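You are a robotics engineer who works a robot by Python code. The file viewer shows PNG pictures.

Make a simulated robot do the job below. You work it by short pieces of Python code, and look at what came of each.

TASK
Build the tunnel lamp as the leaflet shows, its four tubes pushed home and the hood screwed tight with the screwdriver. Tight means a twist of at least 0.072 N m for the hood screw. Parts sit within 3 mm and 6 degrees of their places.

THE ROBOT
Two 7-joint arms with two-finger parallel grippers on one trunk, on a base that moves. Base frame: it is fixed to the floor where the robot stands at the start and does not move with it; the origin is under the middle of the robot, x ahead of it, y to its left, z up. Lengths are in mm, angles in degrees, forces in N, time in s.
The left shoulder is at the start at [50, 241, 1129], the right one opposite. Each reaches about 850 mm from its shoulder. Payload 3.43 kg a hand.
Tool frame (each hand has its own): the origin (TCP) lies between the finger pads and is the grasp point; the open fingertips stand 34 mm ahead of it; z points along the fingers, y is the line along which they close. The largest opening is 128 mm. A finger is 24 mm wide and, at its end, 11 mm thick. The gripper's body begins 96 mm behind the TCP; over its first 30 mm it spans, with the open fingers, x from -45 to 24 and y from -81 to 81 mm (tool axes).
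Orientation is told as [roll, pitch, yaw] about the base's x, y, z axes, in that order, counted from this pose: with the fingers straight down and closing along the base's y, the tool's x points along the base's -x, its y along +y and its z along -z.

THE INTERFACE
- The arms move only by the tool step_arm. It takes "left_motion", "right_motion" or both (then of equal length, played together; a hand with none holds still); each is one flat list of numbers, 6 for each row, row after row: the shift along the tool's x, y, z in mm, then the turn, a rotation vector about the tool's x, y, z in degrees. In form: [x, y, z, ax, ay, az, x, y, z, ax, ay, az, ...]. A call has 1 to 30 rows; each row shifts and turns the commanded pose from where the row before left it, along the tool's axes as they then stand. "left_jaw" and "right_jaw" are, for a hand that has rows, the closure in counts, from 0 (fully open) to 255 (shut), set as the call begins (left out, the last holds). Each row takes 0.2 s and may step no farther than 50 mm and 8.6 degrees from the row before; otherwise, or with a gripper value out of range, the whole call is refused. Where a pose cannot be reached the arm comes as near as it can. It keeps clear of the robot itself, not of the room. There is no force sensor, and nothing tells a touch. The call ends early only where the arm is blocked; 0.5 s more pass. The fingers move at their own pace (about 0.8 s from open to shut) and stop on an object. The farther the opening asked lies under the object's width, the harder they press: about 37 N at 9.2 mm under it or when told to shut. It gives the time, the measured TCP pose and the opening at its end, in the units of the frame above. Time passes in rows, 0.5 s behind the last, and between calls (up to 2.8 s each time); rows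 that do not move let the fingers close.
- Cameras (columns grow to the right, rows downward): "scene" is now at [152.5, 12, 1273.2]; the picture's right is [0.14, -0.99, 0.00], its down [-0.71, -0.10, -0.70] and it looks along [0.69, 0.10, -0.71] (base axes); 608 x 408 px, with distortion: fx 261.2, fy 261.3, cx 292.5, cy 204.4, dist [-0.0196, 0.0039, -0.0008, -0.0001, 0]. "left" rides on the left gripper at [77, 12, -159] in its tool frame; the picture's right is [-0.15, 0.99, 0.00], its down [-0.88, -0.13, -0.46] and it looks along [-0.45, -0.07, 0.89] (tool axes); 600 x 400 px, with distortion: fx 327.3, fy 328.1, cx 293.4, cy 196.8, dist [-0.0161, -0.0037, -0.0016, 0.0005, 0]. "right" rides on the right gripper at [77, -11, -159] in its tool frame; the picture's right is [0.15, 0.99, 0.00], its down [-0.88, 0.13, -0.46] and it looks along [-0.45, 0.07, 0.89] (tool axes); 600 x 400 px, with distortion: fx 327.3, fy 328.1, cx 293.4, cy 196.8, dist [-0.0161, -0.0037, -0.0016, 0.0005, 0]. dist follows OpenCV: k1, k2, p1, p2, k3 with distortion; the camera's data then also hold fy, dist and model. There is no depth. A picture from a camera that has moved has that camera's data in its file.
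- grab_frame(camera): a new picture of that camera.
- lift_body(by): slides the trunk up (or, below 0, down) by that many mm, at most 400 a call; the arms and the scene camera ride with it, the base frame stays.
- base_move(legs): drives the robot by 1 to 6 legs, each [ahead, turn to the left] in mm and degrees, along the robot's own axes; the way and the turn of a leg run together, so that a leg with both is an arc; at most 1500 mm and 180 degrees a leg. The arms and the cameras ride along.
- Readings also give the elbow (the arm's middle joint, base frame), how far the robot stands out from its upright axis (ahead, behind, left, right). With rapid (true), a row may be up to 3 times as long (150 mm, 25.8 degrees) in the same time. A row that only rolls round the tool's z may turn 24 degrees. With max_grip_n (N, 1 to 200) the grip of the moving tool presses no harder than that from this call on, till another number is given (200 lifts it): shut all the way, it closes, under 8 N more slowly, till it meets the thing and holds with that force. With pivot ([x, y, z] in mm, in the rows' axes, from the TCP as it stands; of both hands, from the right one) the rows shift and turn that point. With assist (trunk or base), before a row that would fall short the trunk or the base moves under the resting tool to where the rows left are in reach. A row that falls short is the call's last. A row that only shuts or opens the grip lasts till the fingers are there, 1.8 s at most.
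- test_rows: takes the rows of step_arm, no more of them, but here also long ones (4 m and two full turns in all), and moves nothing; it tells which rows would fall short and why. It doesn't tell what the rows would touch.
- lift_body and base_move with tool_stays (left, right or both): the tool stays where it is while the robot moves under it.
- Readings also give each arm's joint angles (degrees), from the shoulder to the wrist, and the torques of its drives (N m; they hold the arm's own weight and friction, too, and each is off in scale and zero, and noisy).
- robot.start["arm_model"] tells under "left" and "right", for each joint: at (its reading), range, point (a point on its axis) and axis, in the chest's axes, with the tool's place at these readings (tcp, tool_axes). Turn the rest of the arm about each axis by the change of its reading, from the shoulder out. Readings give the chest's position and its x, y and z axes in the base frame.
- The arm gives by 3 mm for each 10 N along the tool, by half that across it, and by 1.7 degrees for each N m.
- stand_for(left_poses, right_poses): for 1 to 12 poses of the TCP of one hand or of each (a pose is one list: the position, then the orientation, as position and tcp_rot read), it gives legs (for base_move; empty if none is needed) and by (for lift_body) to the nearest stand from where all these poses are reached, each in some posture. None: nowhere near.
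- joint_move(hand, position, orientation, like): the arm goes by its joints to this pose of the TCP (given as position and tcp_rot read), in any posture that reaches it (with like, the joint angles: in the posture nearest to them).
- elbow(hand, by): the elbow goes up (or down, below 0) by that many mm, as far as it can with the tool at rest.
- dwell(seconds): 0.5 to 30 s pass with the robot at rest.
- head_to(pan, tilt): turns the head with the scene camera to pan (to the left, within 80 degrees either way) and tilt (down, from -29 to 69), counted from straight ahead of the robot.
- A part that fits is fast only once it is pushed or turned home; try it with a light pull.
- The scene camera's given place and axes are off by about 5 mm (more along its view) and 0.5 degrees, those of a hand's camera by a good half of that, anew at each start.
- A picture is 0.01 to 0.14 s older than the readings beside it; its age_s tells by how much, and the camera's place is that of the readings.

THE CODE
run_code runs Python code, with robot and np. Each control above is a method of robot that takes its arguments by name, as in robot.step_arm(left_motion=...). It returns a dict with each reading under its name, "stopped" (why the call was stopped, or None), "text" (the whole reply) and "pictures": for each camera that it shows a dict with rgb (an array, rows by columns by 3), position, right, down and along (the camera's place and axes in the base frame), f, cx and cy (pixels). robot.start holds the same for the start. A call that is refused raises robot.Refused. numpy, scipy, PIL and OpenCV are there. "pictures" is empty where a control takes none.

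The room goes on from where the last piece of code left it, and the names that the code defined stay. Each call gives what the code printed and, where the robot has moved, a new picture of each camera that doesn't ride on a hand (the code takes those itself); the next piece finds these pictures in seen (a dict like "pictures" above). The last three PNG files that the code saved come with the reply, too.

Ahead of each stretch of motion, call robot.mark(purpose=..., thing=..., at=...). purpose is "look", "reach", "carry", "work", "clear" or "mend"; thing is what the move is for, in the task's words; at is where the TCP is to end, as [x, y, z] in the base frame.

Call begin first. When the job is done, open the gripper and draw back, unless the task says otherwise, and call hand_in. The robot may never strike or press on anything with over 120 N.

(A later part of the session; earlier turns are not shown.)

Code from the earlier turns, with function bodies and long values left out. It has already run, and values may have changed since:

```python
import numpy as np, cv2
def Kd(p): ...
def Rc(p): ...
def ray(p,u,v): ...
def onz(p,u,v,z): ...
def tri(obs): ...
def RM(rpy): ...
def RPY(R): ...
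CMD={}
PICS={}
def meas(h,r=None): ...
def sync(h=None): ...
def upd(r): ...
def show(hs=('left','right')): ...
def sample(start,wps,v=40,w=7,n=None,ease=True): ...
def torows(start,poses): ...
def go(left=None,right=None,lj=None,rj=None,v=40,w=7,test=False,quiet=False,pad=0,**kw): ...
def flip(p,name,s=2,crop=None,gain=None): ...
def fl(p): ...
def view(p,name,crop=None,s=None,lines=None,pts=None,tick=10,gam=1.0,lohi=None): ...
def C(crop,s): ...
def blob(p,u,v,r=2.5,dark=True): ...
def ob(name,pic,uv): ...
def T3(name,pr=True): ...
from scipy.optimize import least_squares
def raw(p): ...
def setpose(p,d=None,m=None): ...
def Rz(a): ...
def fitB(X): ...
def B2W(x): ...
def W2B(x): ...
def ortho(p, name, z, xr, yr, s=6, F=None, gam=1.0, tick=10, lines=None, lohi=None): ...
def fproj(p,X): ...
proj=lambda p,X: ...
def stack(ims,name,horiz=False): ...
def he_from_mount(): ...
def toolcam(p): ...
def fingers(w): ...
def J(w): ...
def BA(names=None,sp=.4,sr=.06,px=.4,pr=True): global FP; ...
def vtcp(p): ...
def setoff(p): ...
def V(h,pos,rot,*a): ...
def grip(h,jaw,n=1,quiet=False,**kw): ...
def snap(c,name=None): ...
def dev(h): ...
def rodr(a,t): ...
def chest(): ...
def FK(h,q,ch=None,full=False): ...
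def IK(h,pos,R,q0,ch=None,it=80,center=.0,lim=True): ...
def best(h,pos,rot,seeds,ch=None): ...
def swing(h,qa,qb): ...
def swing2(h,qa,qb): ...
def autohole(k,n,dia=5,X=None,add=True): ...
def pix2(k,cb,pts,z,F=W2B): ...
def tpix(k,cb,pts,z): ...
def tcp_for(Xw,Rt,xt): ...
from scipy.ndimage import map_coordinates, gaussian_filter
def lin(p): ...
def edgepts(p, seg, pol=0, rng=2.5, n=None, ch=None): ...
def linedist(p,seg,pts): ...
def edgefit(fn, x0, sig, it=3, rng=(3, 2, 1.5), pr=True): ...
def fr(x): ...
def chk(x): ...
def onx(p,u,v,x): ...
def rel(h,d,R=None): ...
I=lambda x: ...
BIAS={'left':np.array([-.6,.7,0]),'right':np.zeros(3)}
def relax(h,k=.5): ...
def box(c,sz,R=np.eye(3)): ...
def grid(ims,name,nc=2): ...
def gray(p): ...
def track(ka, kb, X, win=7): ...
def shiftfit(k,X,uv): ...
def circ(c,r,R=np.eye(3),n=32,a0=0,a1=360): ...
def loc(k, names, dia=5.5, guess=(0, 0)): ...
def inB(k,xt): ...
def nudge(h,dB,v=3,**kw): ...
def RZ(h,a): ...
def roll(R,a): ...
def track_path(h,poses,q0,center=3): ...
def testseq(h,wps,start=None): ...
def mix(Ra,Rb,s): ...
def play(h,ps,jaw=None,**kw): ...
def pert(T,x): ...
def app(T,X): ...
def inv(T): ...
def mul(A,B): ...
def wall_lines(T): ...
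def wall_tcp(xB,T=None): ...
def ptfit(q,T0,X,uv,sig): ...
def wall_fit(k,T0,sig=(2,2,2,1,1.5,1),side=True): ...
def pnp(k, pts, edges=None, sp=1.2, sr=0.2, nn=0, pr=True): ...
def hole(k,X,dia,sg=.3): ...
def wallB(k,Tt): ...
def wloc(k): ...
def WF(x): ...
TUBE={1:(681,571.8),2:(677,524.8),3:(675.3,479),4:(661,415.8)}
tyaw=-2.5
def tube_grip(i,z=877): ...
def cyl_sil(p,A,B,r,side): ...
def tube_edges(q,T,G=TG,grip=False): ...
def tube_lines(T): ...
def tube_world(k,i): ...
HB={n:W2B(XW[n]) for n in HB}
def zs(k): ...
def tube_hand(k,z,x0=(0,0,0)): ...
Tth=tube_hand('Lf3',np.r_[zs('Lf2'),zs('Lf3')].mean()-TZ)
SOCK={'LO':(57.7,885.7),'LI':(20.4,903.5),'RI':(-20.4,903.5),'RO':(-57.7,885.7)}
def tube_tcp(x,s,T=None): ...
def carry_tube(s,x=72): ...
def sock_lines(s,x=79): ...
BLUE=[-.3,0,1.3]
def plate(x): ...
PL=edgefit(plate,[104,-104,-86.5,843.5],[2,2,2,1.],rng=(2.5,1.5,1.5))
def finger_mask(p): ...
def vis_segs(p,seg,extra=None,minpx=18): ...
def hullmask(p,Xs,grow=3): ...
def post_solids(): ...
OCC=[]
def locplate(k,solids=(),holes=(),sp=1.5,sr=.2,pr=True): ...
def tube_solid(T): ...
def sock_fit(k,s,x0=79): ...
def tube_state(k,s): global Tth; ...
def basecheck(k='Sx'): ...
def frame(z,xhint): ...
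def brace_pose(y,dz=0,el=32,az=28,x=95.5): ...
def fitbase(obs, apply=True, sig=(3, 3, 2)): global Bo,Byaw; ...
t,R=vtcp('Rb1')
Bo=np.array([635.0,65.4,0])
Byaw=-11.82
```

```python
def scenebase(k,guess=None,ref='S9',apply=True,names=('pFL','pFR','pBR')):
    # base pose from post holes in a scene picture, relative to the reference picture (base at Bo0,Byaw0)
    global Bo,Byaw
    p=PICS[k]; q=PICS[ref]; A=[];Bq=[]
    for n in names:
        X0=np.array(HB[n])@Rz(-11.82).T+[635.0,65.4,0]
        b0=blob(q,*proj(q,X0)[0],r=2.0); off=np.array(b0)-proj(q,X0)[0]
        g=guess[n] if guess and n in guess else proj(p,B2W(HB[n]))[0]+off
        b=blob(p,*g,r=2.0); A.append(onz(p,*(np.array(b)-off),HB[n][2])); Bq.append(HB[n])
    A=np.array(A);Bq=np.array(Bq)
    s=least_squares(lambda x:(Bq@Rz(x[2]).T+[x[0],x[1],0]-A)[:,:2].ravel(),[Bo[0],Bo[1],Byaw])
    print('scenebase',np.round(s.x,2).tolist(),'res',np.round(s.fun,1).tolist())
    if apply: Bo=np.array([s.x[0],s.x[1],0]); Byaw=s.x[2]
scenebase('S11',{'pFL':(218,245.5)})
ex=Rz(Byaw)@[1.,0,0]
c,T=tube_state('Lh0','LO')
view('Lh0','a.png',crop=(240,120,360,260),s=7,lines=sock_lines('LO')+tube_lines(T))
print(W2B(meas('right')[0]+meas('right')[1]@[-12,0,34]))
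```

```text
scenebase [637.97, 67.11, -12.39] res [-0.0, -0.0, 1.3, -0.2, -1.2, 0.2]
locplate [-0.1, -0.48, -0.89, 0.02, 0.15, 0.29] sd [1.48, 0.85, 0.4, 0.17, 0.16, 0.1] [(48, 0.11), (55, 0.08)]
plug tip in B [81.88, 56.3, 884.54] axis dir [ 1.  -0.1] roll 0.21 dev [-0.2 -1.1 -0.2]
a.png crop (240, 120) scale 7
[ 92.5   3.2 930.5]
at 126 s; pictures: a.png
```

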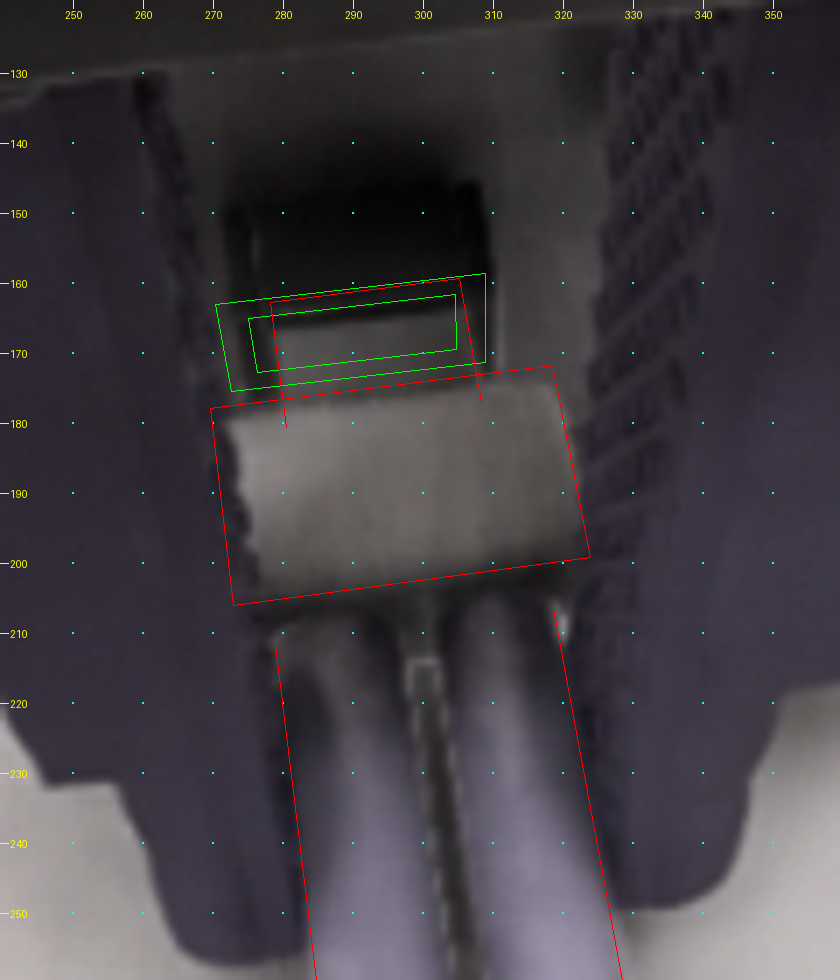

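```python
tgt=rel('right',Rz(Byaw)@[3,0,-23])
robot.mark(purpose='work',thing='socket wall (steady the lamp)',at=tgt[0].tolist())
r=go(right=[rel('right',Rz(Byaw)@[3,0,-11])+(8,),tgt+(4,)])
print(dev('right'), W2B(meas('right')[0]+meas('right')[1]@[-12,0,34]))
snap('left','Lh1'); snap('right','Rh1')
stack([view('Lh0',None,crop=(240,120,360,260),s=6),view('Lh1',None,crop=(240,120,360,260),s=6)],'a.png',horiz=True)
view('Rh1','b.png',crop=(200,100,440,330),s=4)
```

```text
right pos [738.2  29.  943.2] rot [  0.4  58.9 -73.6] w 0.0 | meas-cmd [-0.4  0.4  7.2] [ 0.9  0.1 -0.1] 
   q [89.4, 20.0, -103.3, 57.8, -22.3, 65.8, -89.5] tau [10.83, 0.02, 0.64, -0.21, -1.73, 0.1, -0.07]
t 127.5 stopped None chest [198.0, 0.3, 1132.0]
[-0.4  0.4  7.2] [ 95.2   4.5 915.4]
b.png crop (200, 100) scale 4
at 127 s; pictures: scene, a.png, b.png
```

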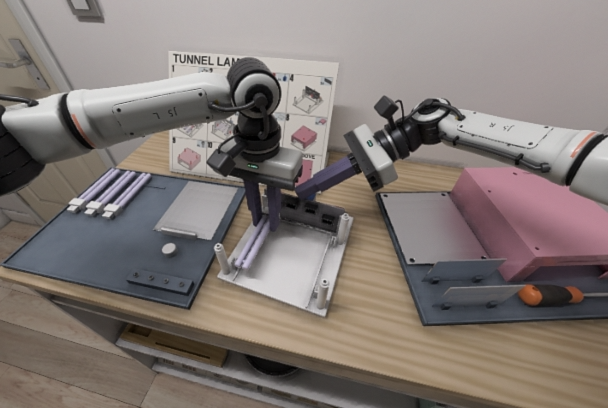

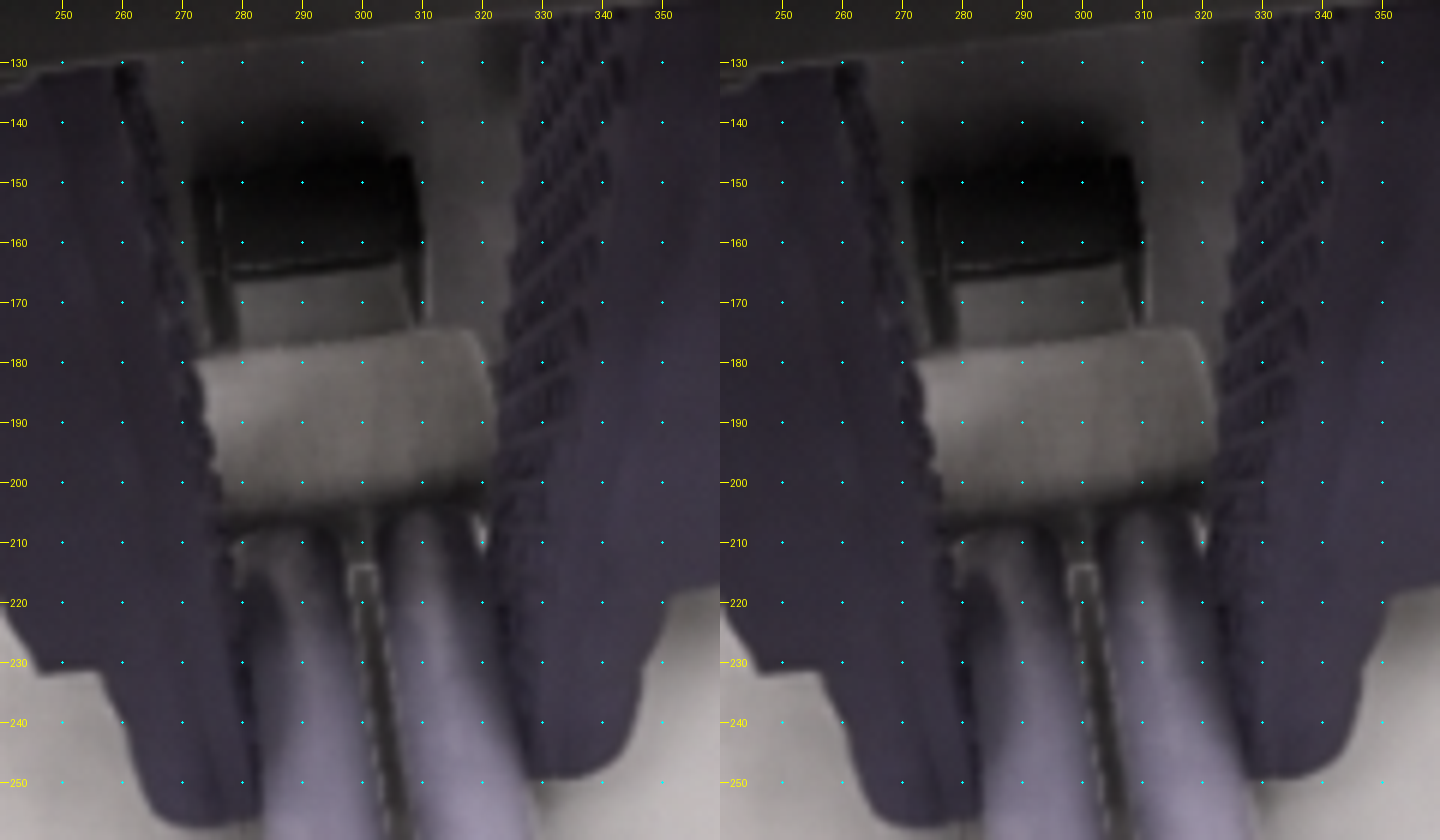

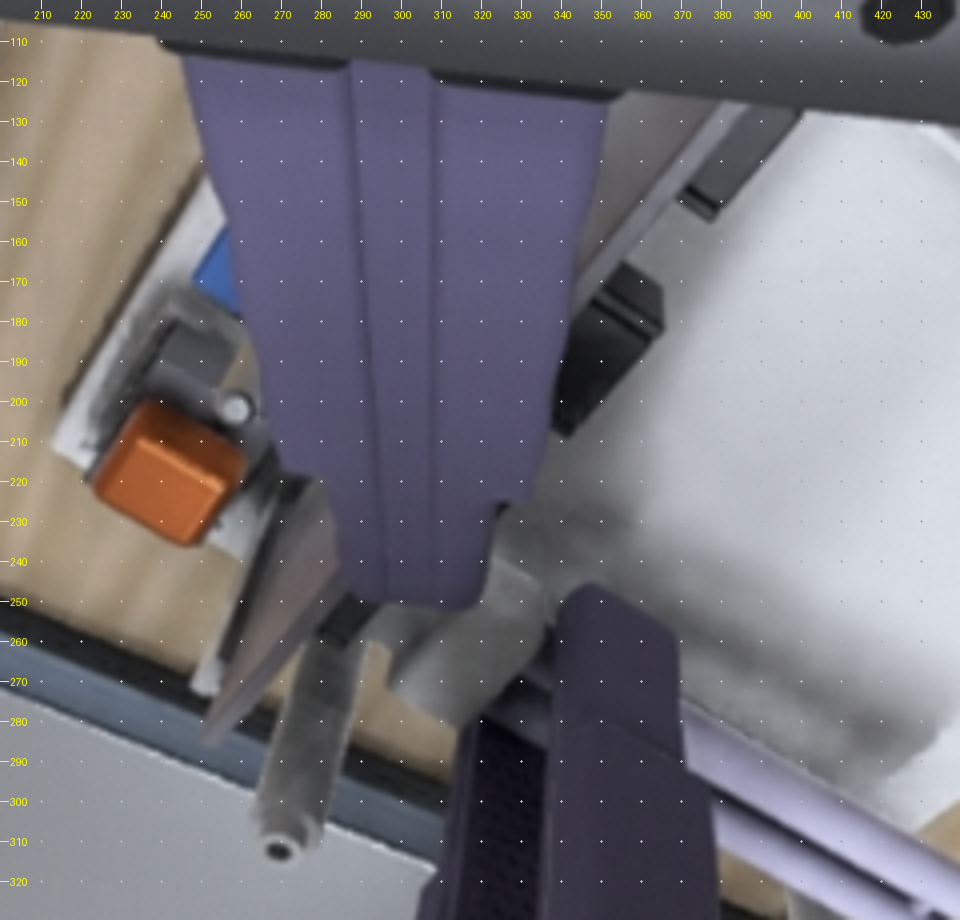

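```python
Rn=Rz(-0.6)@CMD['left'][1]
tip=CMD['left'][0]+CMD['left'][1]@Tth[0]
pn=tip+ex*9-Rn@Tth[0]
robot.mark(purpose='work',thing='tube',at=(pn+ex*5).tolist())
r=go(left=[(pn,Rn)],v=3)
print('right dev',dev('right'))
snap('left','Lh2'); snap('right','Rh2'); snap('scene','Sx'); scenebase('Sx',apply=False)
stack([view('Lh1',None,crop=(240,120,360,260),s=6),view('Lh2',None,crop=(240,120,360,260),s=6)],'a.png',horiz=True)
view('Rh2','b.png',crop=(200,100,440,330),s=4)
```

```text
left pos [688.9 112.6 912.6] rot [  0.    0.2 -12.7] w 25.2 | meas-cmd [-2.7 -0.   0.8] [ 0.   0.2 -0.1] 
   q [89.0, 27.5, -85.9, 89.7, -90.7, 93.9, -130.6] tau [14.91, -1.36, 8.86, 0.73, 0.17, -0.92, -0.04]
t 128.8 stopped None chest [198.0, 0.3, 1132.0]
right dev [-0.3  0.4  7.2]
scenebase [637.65, 67.89, -12.15] res [-0.4, 0.4, 1.1, 0.1, -0.7, -0.5]
b.png crop (200, 100) scale 4
at 129 s; pictures: scene, a.png, b.png
```

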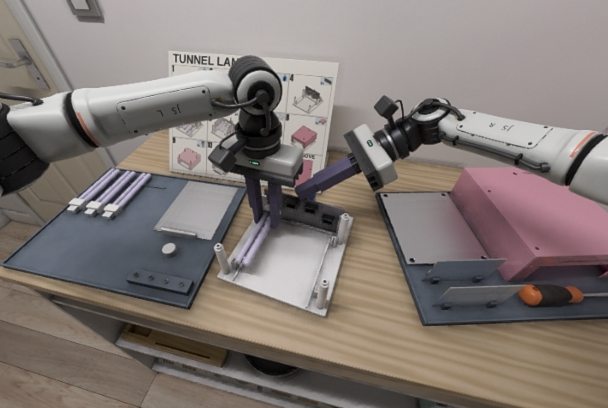

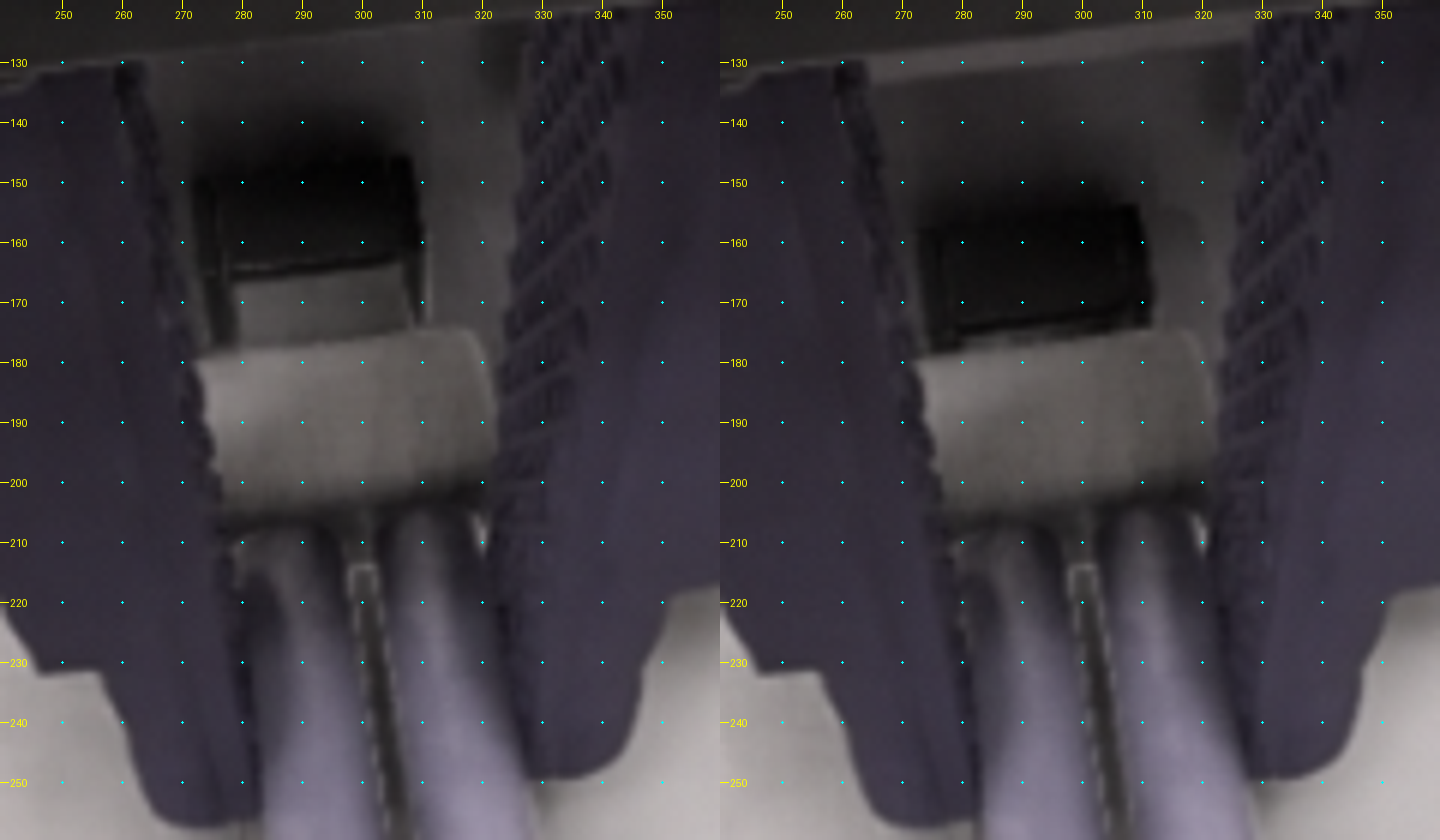

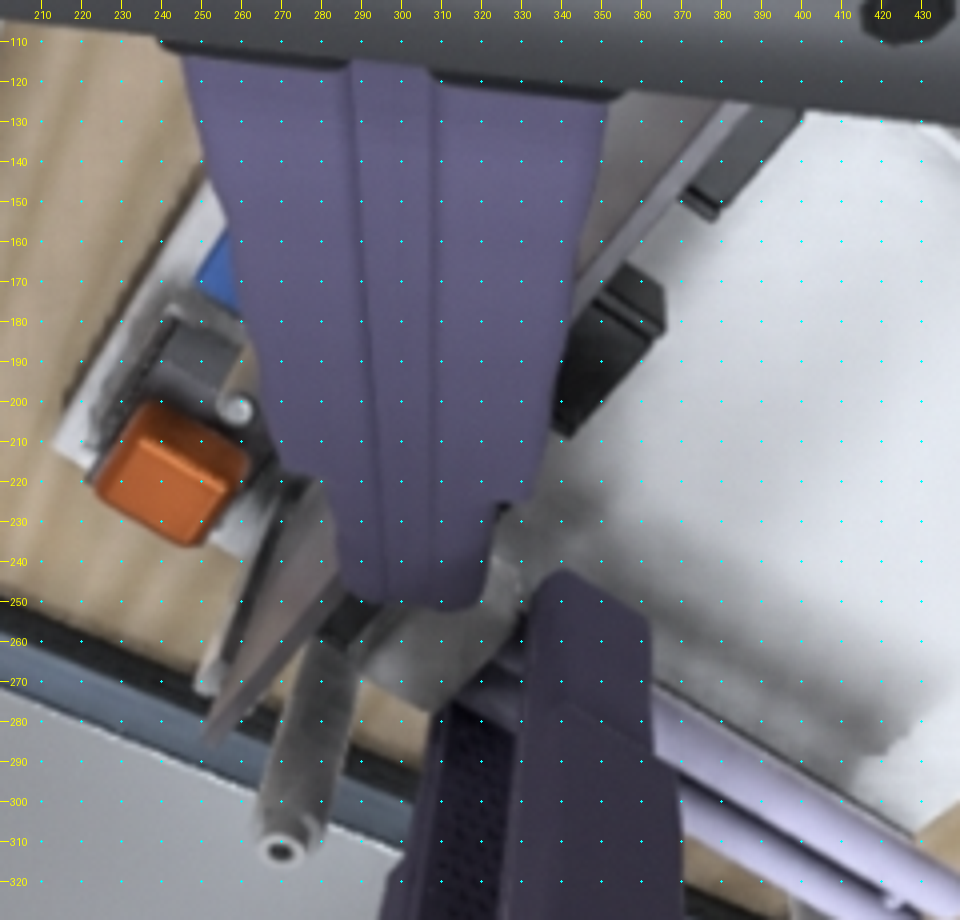

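```python
r=go(left=[rel('left',ex*7)],v=2.5)
print('right dev',dev('right'))
snap('left','Lh3'); snap('right','Rh3'); snap('scene','Sx'); scenebase('Sx',apply=False)
stack([view('Lh2',None,crop=(240,120,360,260),s=6),view('Lh3',None,crop=(240,120,360,260),s=6)],'a.png',horiz=True)
view('Rh3','b.png',crop=(200,100,440,330),s=4)
```

```text
left pos [691.9 112.4 911.5] rot [  0.    0.6 -13. ] w 25.2 | meas-cmd [-6.5  1.3 -0.3] [ 0.1  0.6 -0.4] 
   q [89.0, 26.9, -85.9, 88.2, -90.5, 94.0, -131.7] tau [14.74, -1.33, 9.38, -1.44, -0.87, -2.27, -0.03]
t 129.9 stopped None chest [198.7, 0.7, 1132.0]
right dev [-0.9  0.6  7.2]
scenebase [637.67, 68.17, -12.09] res [-0.6, 0.7, 1.3, 0.1, -0.7, -0.8]
b.png crop (200, 100) scale 4
at 130 s; pictures: scene, a.png, b.png
```

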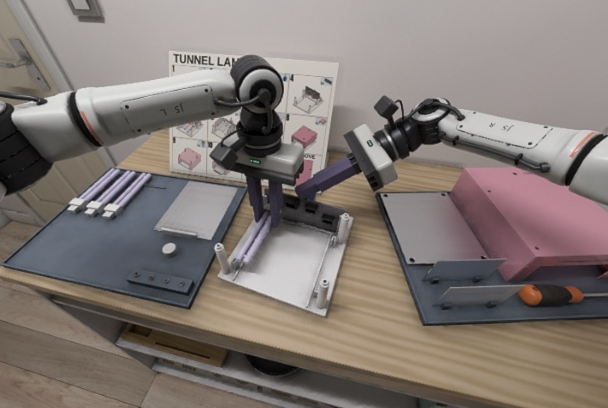

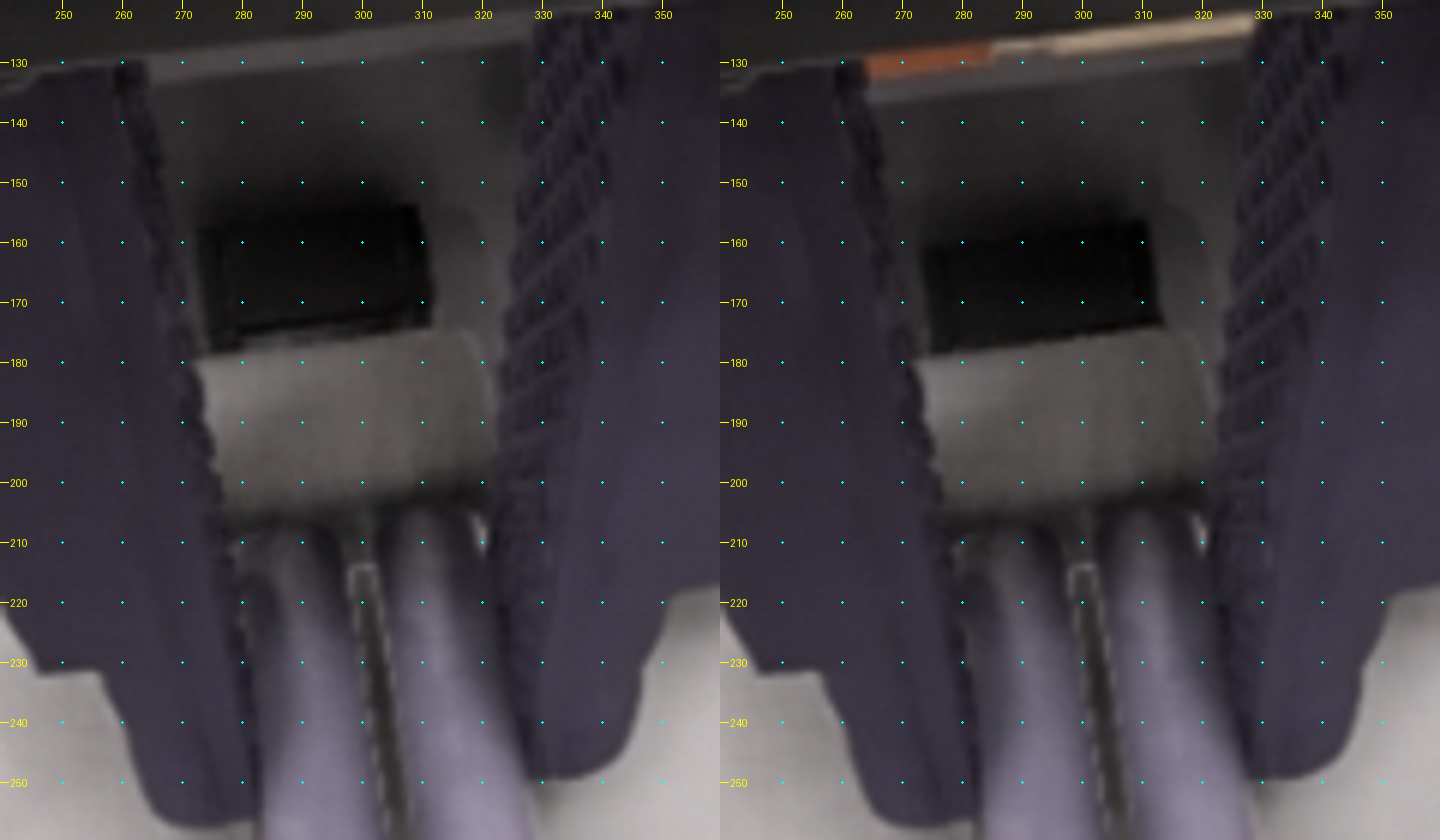

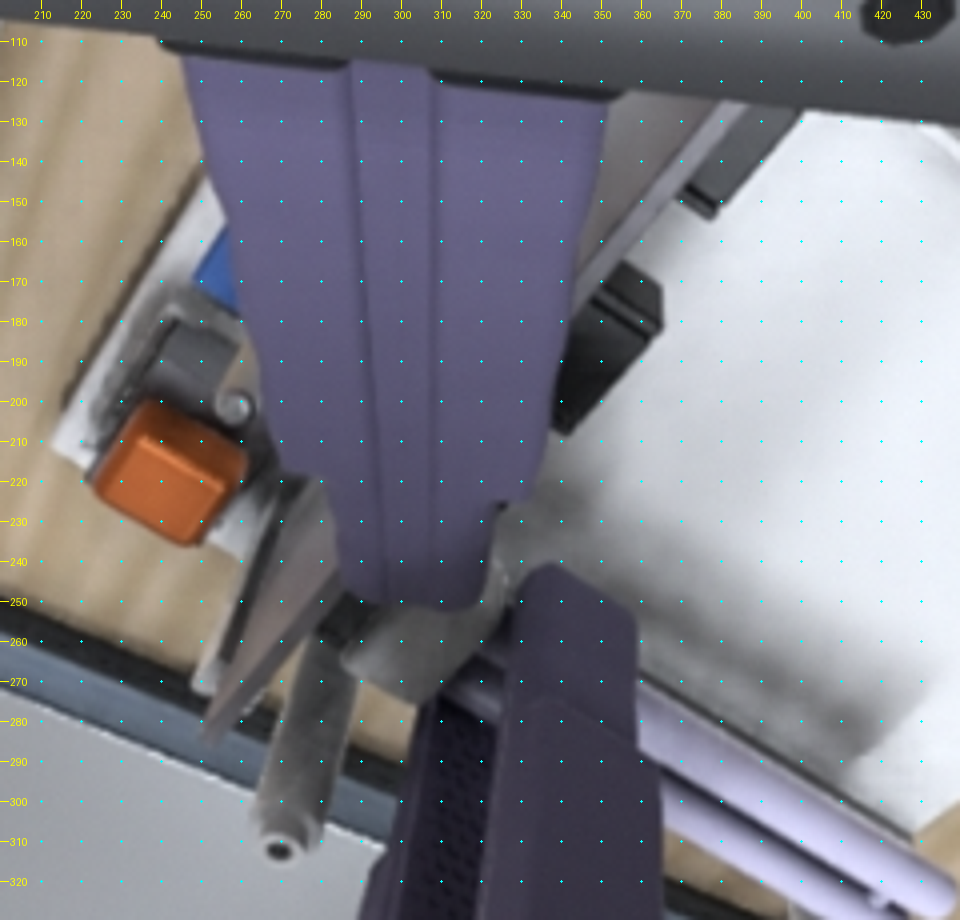

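```python
def prof(k,u0=283,u1=302,v0=140,v1=186,sl=-0.105):
    g=PICS[k]['rgb'].astype(float).mean(2); vs=np.arange(v0,v1)
    return vs,np.array([np.mean([map_coordinates(g,[[v+sl*(u-292)],[u]],order=1)[0] for u in range(u0,u1)]) for v in vs])
for k in ['Lh1','Lh2','Lh3']:
    vs,pf=prof(k); print(k,dict(zip(vs.tolist(),np.round(pf).astype(int).tolist())))
stack([view(k,None,crop=(262,140,328,195),s=8,lohi=(0,70)) for k in ['Lh1','Lh2','Lh3']],'a.png',horiz=True)
view('Sx','b.png',crop=(245,180,305,240),s=12,gam=.7)
```

```text
Lh1 {140: 22, 141: 19, 142: 17, 143: 14, 144: 12, 145: 10, 146: 8, 147: 6, 148: 5, 149: 6, 150: 6, 151: 7, 152: 8, 153: 9, 154: 11, 155: 13, 156: 15, 157: 16, 158: 18, 159: 20, 160: 20, 161: 21, 162: 25, 163: 27, 164: 20, 165: 33, 166: 58, 167: 66, 168: 67, 169: 68, 170: 68, 171: 70, 172: 70, 173: 70, 174: 68, 175: 66, 176: 68, 177: 85, 178: 103, 179: 110, 180: 111, 181: 111, 182: 110, 183: 108, 184: 107, 185: 106}
Lh2 {140: 40, 141: 38, 142: 37, 143: 36, 144: 34, 145: 33, 146: 31, 147: 30, 148: 28, 149: 25, 150: 22, 151: 19, 152: 17, 153: 15, 154: 12, 155: 10, 156: 8, 157: 8, 158: 9, 159: 9, 160: 10, 161: 11, 162: 12, 163: 13, 164: 14, 165: 15, 166: 16, 167: 17, 168: 18, 169: 19, 170: 20, 171: 21, 172: 17, 173: 14, 174: 26, 175: 41, 176: 50, 177: 69, 178: 88, 179: 96, 180: 100, 181: 101, 182: 101, 183: 100, 184: 98, 185: 96}
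Lh3 {140: 41, 141: 40, 142: 39, 143: 39, 144: 38, 145: 37, 146: 36, 147: 35, 148: 33, 149: 31, 150: 30, 151: 27, 152: 24, 153: 22, 154: 19, 155: 17, 156: 15, 157: 13, 158: 11, 159: 8, 160: 7, 161: 8, 162: 8, 163: 8, 164: 8, 165: 9, 166: 10, 167: 11, 168: 13, 169: 14, 170: 16, 171: 17, 172: 18, 173: 19, 174: 19, 175: 18, 176: 26, 177: 55, 178: 78, 179: 84, 180: 87, 181: 89, 182: 89, 183: 88, 184: 87, 185: 87}
b.png crop (245, 180) scale 12
at 130 s; pictures: a.png, b.png
```

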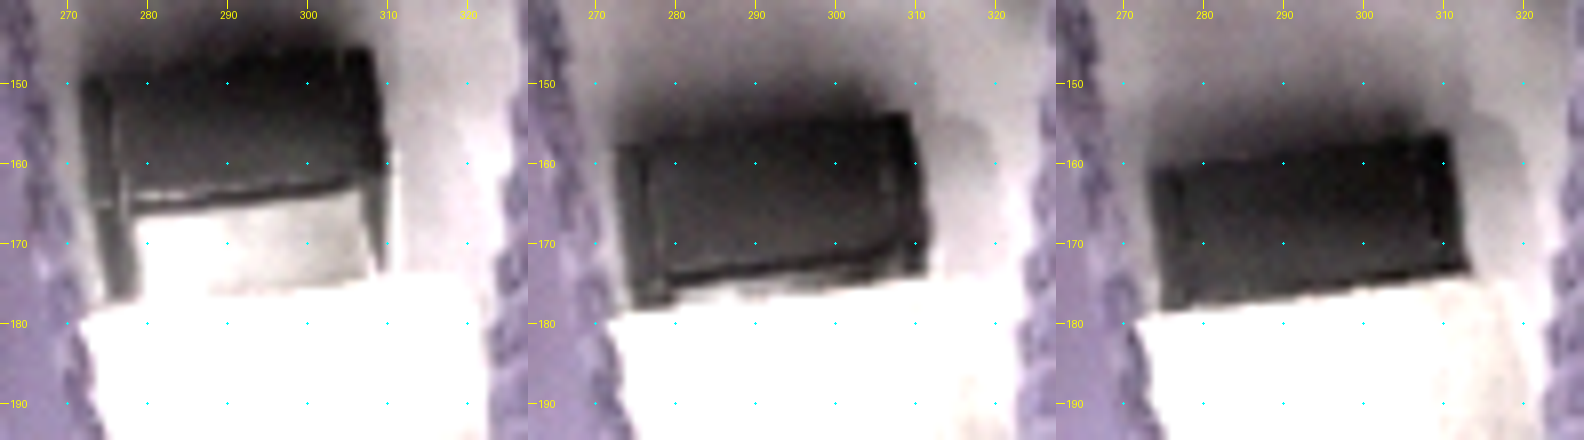

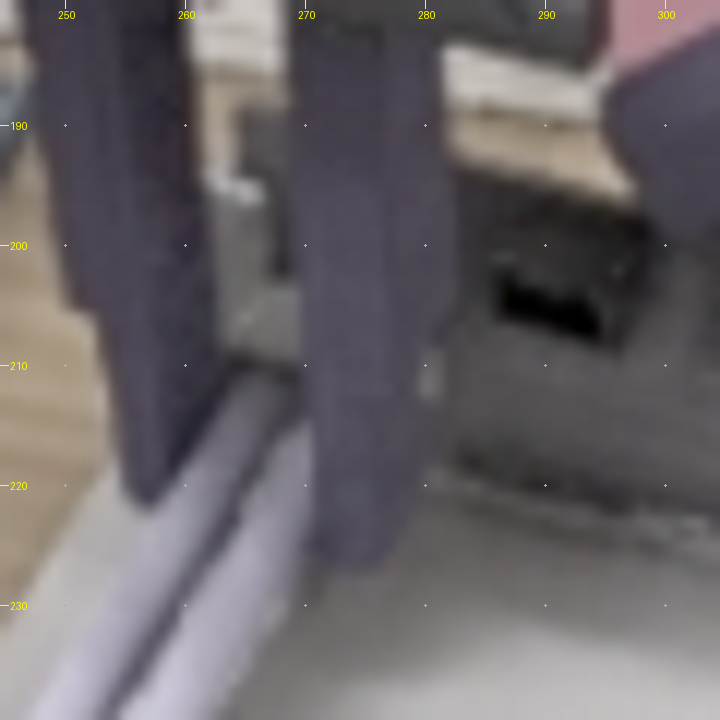

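```python
r=go(left=[rel('left',ex*4.5)],right=[rel('right',-ex*1.5+[0,0,-3])],v=2.0)
snap('left','Lh4'); snap('right','Rh4'); snap('scene','Sx'); scenebase('Sx',apply=False)
for k in ['Lh4']:
    vs,pf=prof(k,v0=150); print(k,dict(zip(vs.tolist(),np.round(pf).astype(int).tolist())))
stack([view(k,None,crop=(255,122,335,215),s=8,lohi=(0,110)) for k in ['Lh3','Lh4']],'a.png',horiz=True)
```

```text
left pos [696.7 112.4 911.6] rot [  0.1   0.7 -13.3] w 25.2 | meas-cmd [-6.1  2.3 -0.2] [ 0.3  0.7 -0.7] 
   q [88.9, 26.3, -86.0, 86.7, -90.5, 94.2, -133.0] tau [15.37, -1.66, 10.46, -1.61, -0.99, -3.76, 0.41]
right pos [735.9  30.8 943.8] rot [  0.9  58.9 -73.3] w 0.0 | meas-cmd [-1.3  1.9 10.8] [ 1.  -0.2 -0.3] 
   q [89.2, 20.1, -103.2, 58.3, -22.4, 65.3, -89.6] tau [9.48, 0.55, -1.07, 0.78, -2.37, 0.21, -0.08]
t 131.0 stopped None chest [198.2, 1.0, 1132.0]
scenebase [640.19, 68.82, -12.92] res [-0.8, 0.8, 1.2, 0.3, -0.4, -1.1]
Lh4 {150: 29, 151: 27, 152: 24, 153: 21, 154: 19, 155: 16, 156: 14, 157: 12, 158: 11, 159: 7, 160: 7, 161: 7, 162: 8, 163: 8, 164: 8, 165: 9, 166: 10, 167: 12, 168: 13, 169: 14, 170: 15, 171: 16, 172: 17, 173: 18, 174: 18, 175: 18, 176: 24, 177: 49, 178: 72, 179: 79, 180: 83, 181: 84, 182: 85, 183: 84, 184: 84, 185: 84}
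at 131 s; pictures: scene, a.png
```

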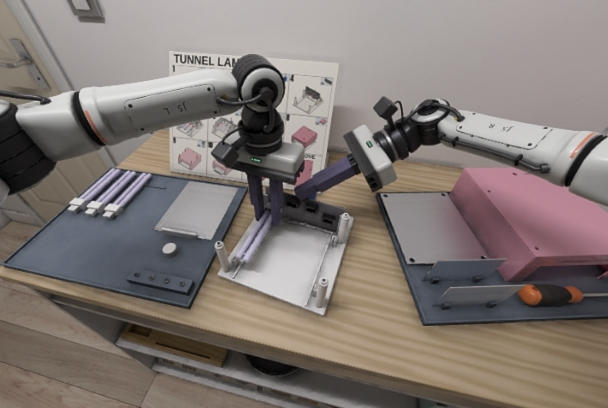

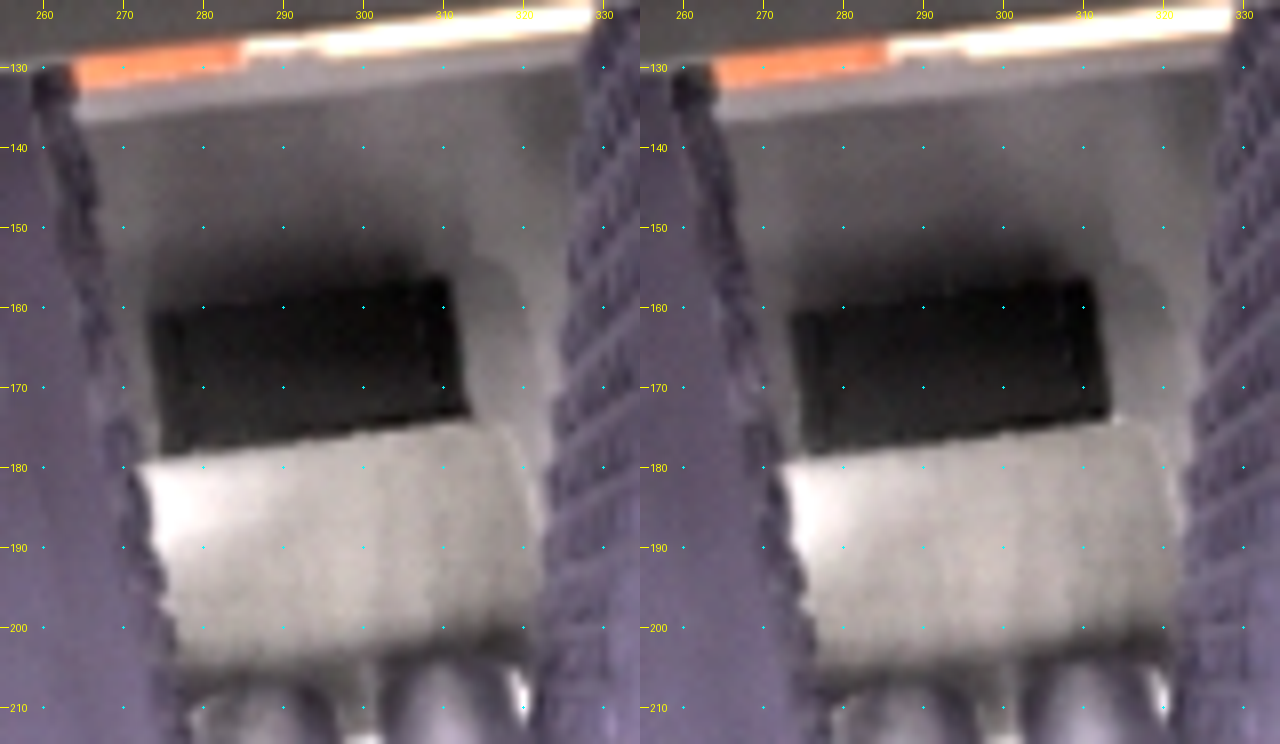

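```python
r=go(left=[rel('left',-ex*10.5)],right=[rel('right',ex*2.5)],v=3.0)
snap('left','Lh5'); snap('right','Rh5'); snap('scene','Sx'); scenebase('Sx',apply=False)
for k in ['Lh5']:
    vs,pf=prof(k,v0=150); print(k,dict(zip(vs.tolist(),np.round(pf).astype(int).tolist())))
stack([view(k,None,crop=(255,122,335,215),s=8,lohi=(0,110)) for k in ['Lh4','Lh5']],'a.png',horiz=True)
view('Rh5','b.png',crop=(200,100,440,330),s=4)
```

```text
left pos [694.7 112.7 910. ] rot [  0.    0.  -13.2] w 25.2 | meas-cmd [ 2.1  0.3 -1.8] [ 0.   0.  -0.6] 
   q [88.9, 27.1, -85.9, 88.6, -91.1, 93.6, -131.8] tau [12.79, -0.96, 7.67, 3.59, 1.33, 0.48, 0.34]
right pos [736.8  29.9 942.8] rot [  0.3  59.4 -73.3] w 0.0 | meas-cmd [-2.8  1.6  9.8] [1.4 0.2 0.3] 
   q [88.9, 19.7, -102.9, 57.4, -22.2, 66.3, -89.9] tau [9.92, 2.69, -1.73, -1.58, -3.07, -0.89, -0.1]
t 132.3 stopped None chest [200.0, 0.5, 1131.5]
scenebase [640.32, 69.04, -12.93] res [-0.9, 1.1, 0.9, 0.4, 0.1, -1.6]
Lh5 {150: 28, 151: 26, 152: 23, 153: 20, 154: 17, 155: 15, 156: 13, 157: 11, 158: 10, 159: 7, 160: 6, 161: 7, 162: 7, 163: 8, 164: 8, 165: 9, 166: 10, 167: 11, 168: 12, 169: 13, 170: 14, 171: 14, 172: 15, 173: 15, 174: 16, 175: 15, 176: 20, 177: 45, 178: 69, 179: 76, 180: 79, 181: 81, 182: 81, 183: 80, 184: 80, 185: 79}
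b.png crop (200, 100) scale 4
at 132 s; pictures: scene, a.png, b.png
```

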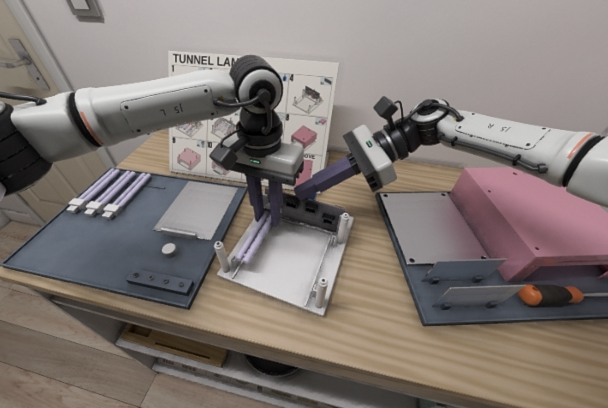

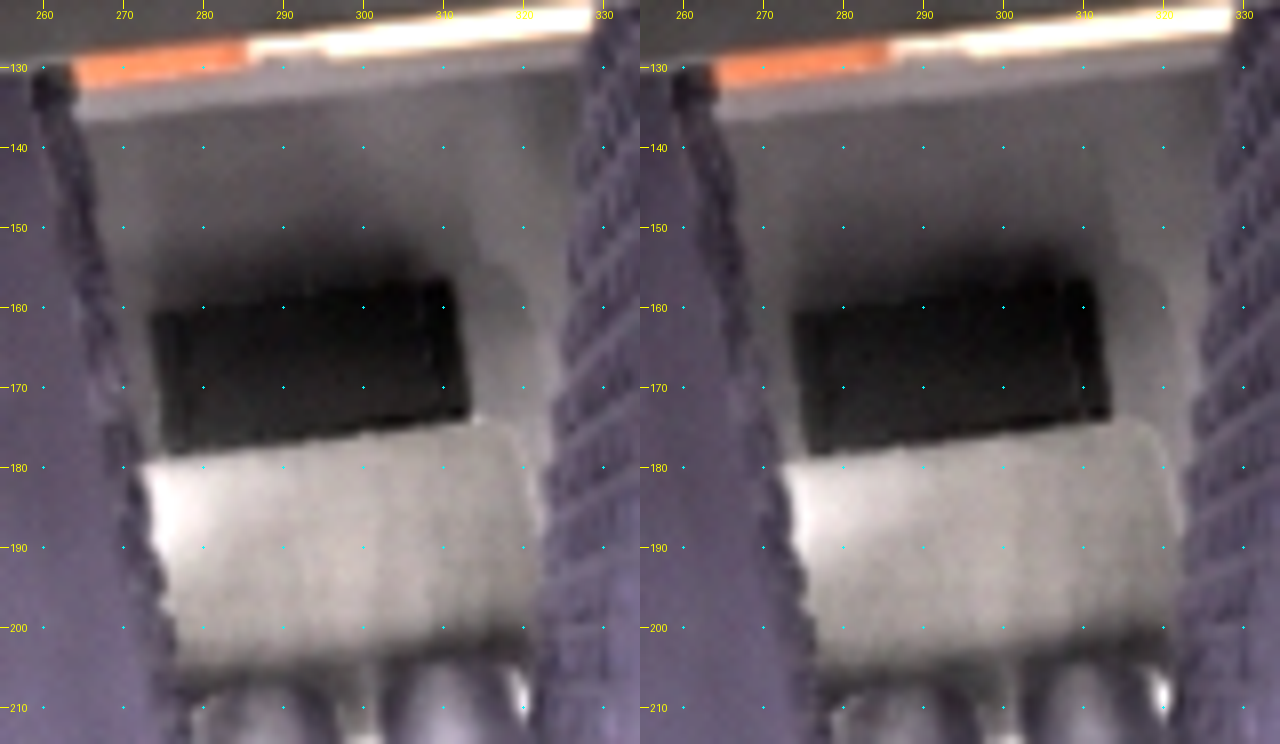

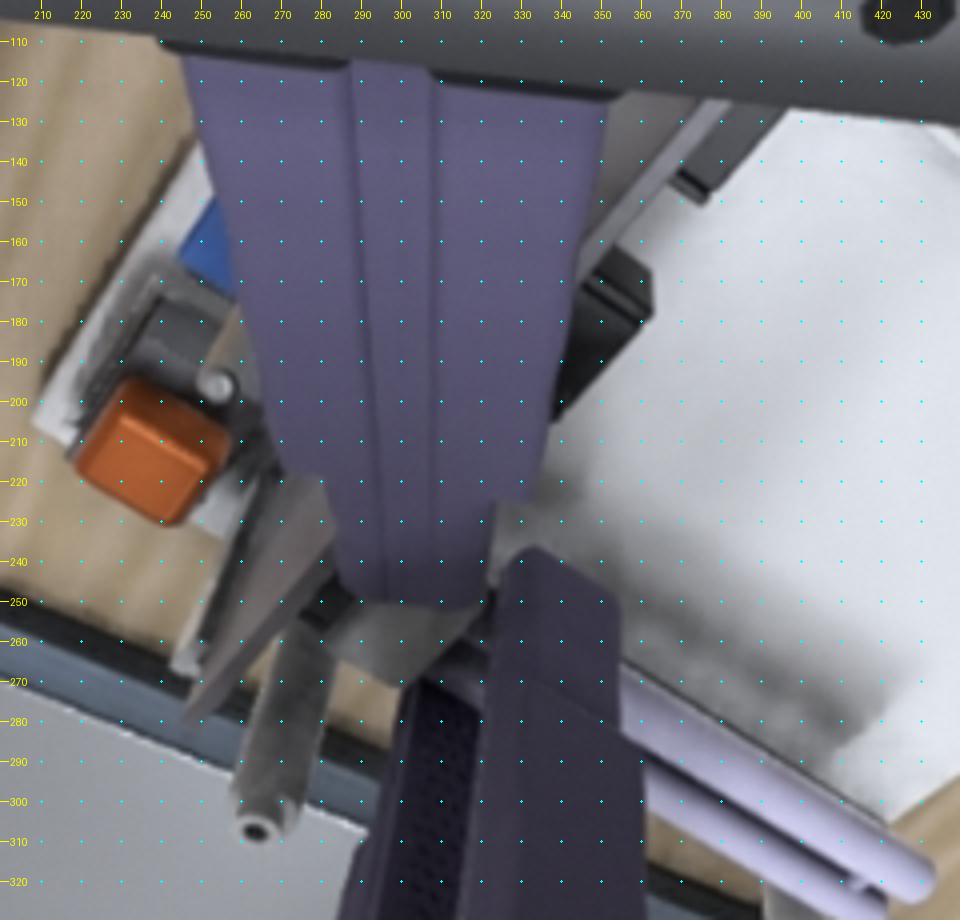

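```python
scenebase('Sx'); ex=Rz(Byaw)@[1.,0,0]
c,T=tube_state('Lh5','LO')
print(TUBE,tyaw)
tyaw=-4.3
pb,Rb=brace_pose(-40,0,32,45,96.5); print(pb,RPY(Rb))
def wps_right():
    p0,R0_=meas('right')
    return [(p0+[0,0,8],R0_,8),(pb+[0,0,14],Rb,20),(pb+[0,0,4],Rb,8),(pb+[0,0,-9],Rb,3)]
go(right=wps_right(),test=True)
def wps_fetch(i):
    p0,R0_=CMD['left']; g=tube_grip(i,897); Rg=RM([0,0,180+tyaw]); mid=(p0+g)/2
    return [(p0+[0,0,30],R0_,12),(p0+[-6,10,80],Rz(10)@R0_),([mid[0],mid[1],1000],RM([0,0,85])),(g+[0,-8,50],Rz(-5)@Rg),(g+BIAS['left'],Rg,25)]
print(tube_grip(2,897))
go(left=wps_fetch(2),test=True)
```

```text
scenebase [640.32, 69.04, -12.93] res [-0.9, 1.1, 0.9, 0.4, 0.1, -1.6]
locplate [0.23, 1.36, 0.11, 0.12, 0.09, 0.79] sd [1.51, 1.03, 0.49, 0.21, 0.15, 0.09] [(52, 0.08), (51, 0.07)]
plug tip in B [92.63, 57.02, 884.13] axis dir [ 0.8 -0.1] roll 0.07 dev [ 2.1  0.3 -1.8]
{1: (681, 571.8), 2: (677, 524.8), 3: (675.3, 479), 4: (661, 415.8)} -2.5
[737.4 -10.6 945. ] [ -0.   58.  -57.9]
12 every row is in reach
[724.9 521.2 897. ]
33 every row is in reach
at 132 s; pictures: scene
```

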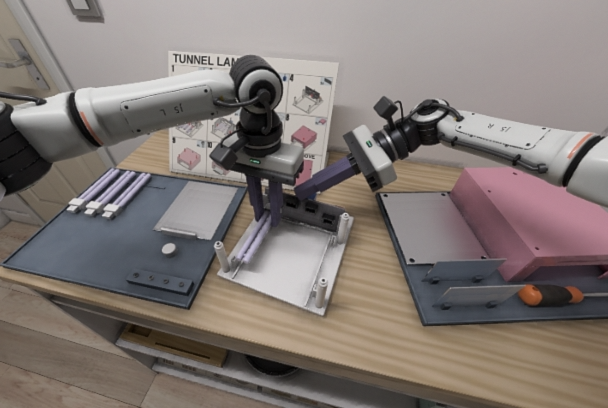

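```python
TUBE.update({1:(682.5,573),2:(679,525.6),3:(676.5,480)})
p,R=meas('left')
robot.mark(purpose='clear',thing='tube',at=(p+[0,0,35]).tolist())
go(left=[(p+[0,0,0.5],R)],v=5,quiet=True)
grip('left',J(32))
go(left=[rel('left',[-2,0,35])],v=14)
snap('left','Lh6'); snap('scene','S12')
OCC.append(tube_solid((B2W([93,*SOCK['LO']]),Rz(Byaw))))
view('Lh6','a.png',s=2,pts=B2W(list(HB.values())))
```

```text
left width 32.4 None t 134.2
left pos [691.3 113.  945.1] rot [  0.1  -0.4 -13.7] w 32.4 | meas-cmd [-1.4  0.3 -0.4] [ 0.  -0.4 -0.5] 
   q [92.0, 27.4, -84.0, 89.2, -88.5, 96.9, -131.8] tau [12.69, -0.04, 6.83, 0.29, 0.05, 0.14, 0.1]
t 135.6 stopped None chest [198.5, 0.9, 1131.5]
a.png crop (0, 0) scale 2
at 136 s; pictures: scene, a.png
```

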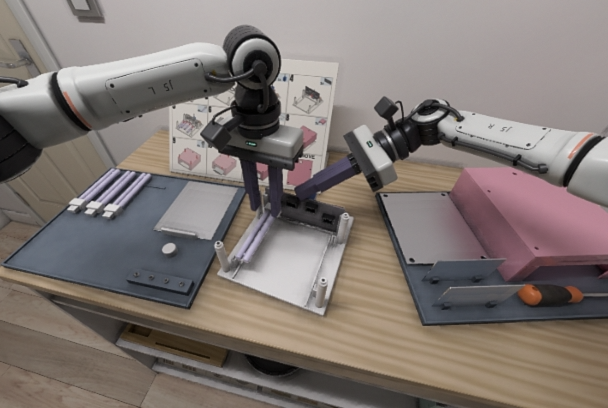

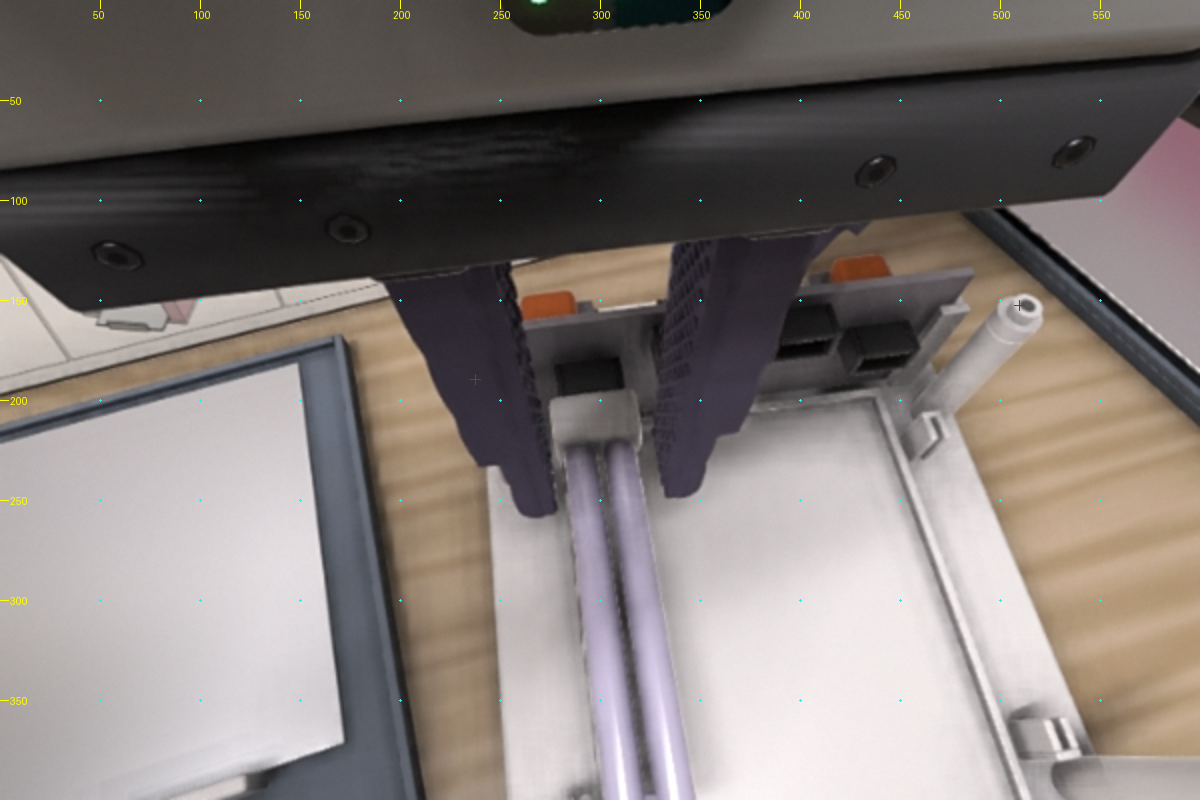

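```python
def handbase(k,holes=(),solids=(),apply=True,guess=None):
    # base pose from plate edges and post holes, camera trusted
    global Bo,Byaw,ex
    p=PICS[k]; setpose(p); yl,yr,xf,z=PL
    m=hullmask(p,post_solids()+list(solids)+OCCW()); S_=[]
    for s in ([[70,yl,z],[-80,yl,z]],[[-80,yr,z],[70,yr,z]],[[xf,98,z],[xf,-98,z]]): S_+=[W2B(a) for a in vis_segs(p,B2W(s),m)]
    pts=[]
    for n in holes:
        X=B2W(HB[n]); r=2.75*p['f']/np.linalg.norm(X-p['position']); uv=guess[n] if guess and n in guess else proj(p,X)[0]
        b=blob(p,*uv,r=r*1.7+.5); b=blob(p,*b,r=r*1.35+.5); pts.append((HB[n],np.array(b)))
    x=np.zeros(7); Wf=lambda X,x:np.array(X,float)@Rz(Byaw+x[2]).T+Bo+[x[0],x[1],0]
    for rg in (4,1.5):
        E=[edgepts(p,Wf(s,x),-1,rg,ch=BLUE) for s in S_]
        def f(x):
            setpose(p,np.r_[0,0,x[3],x[4],x[5],0]); return np.concatenate([(proj(p,Wf(X,x))[0]-uv)/.3 for X,uv in pts]+[linedist(p,Wf(s,x),P_)/.25*min(1,np.sqrt(8/len(P_))) for s,P_ in zip(S_,E)]+[x/np.array([5,5,3,1.2,.15,.15,1])])
        s=least_squares(f,x,loss='soft_l1'); x=s.x; f(x)
    print('handbase',np.round(x[:6],2).tolist(),'->',np.round(Bo[:2]+x[:2],2).tolist(),round(Byaw+x[2],2),'holes',[np.round(proj(p,Wf(X,x))[0]-uv,1).tolist() for X,uv in pts],[(len(P_),round(float(np.std(linedist(p,Wf(s_,x),P_))),2)) for s_,P_ in zip(S_,E)])
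    if apply: Bo=Bo+[x[0],x[1],0]; Byaw=Byaw+x[2]; ex=Rz(Byaw)@[1.,0,0]; OCC[:]=OCCW()
PLACED=['LO']
def OCCW(): return [tube_solid((B2W([93,*SOCK[s]]),Rz(Byaw))) for s in PLACED]
handbase('Lh6',['pBR'],guess={'pBR':(513,152.5)})
scenebase('S12',apply=False)
pb,Rb=brace_pose(-40,0,32,45,96.5)
def wps_fetch(i):
    p0,R0_=CMD['left']; g=tube_grip(i,897); Rg=RM([0,0,180+tyaw]); mid=(p0+g)/2
    return [(p0+[-4,12,35],Rz(14)@R0_),([mid[0],mid[1],1000],RM([0,0,85])),(g+[0,-8,45],Rz(-8)@Rg),(g+BIAS['left'],Rg,25)]
print(len(sample(CMD['left'],wps_fetch(3),40,7.6)))
```

```text
handbase [0.07, -0.78, -0.69, -0.74, 0.04, -0.0] -> [640.39, 68.26] -13.62 holes [[0.0, -0.0]] [(44, 0.07), (57, 0.1)]
scenebase [640.35, 69.32, -13.06] res [-1.2, 1.2, 1.0, 0.7, 0.2, -1.9]
28
at 136 s; pictures: none, as the robot has not moved
```

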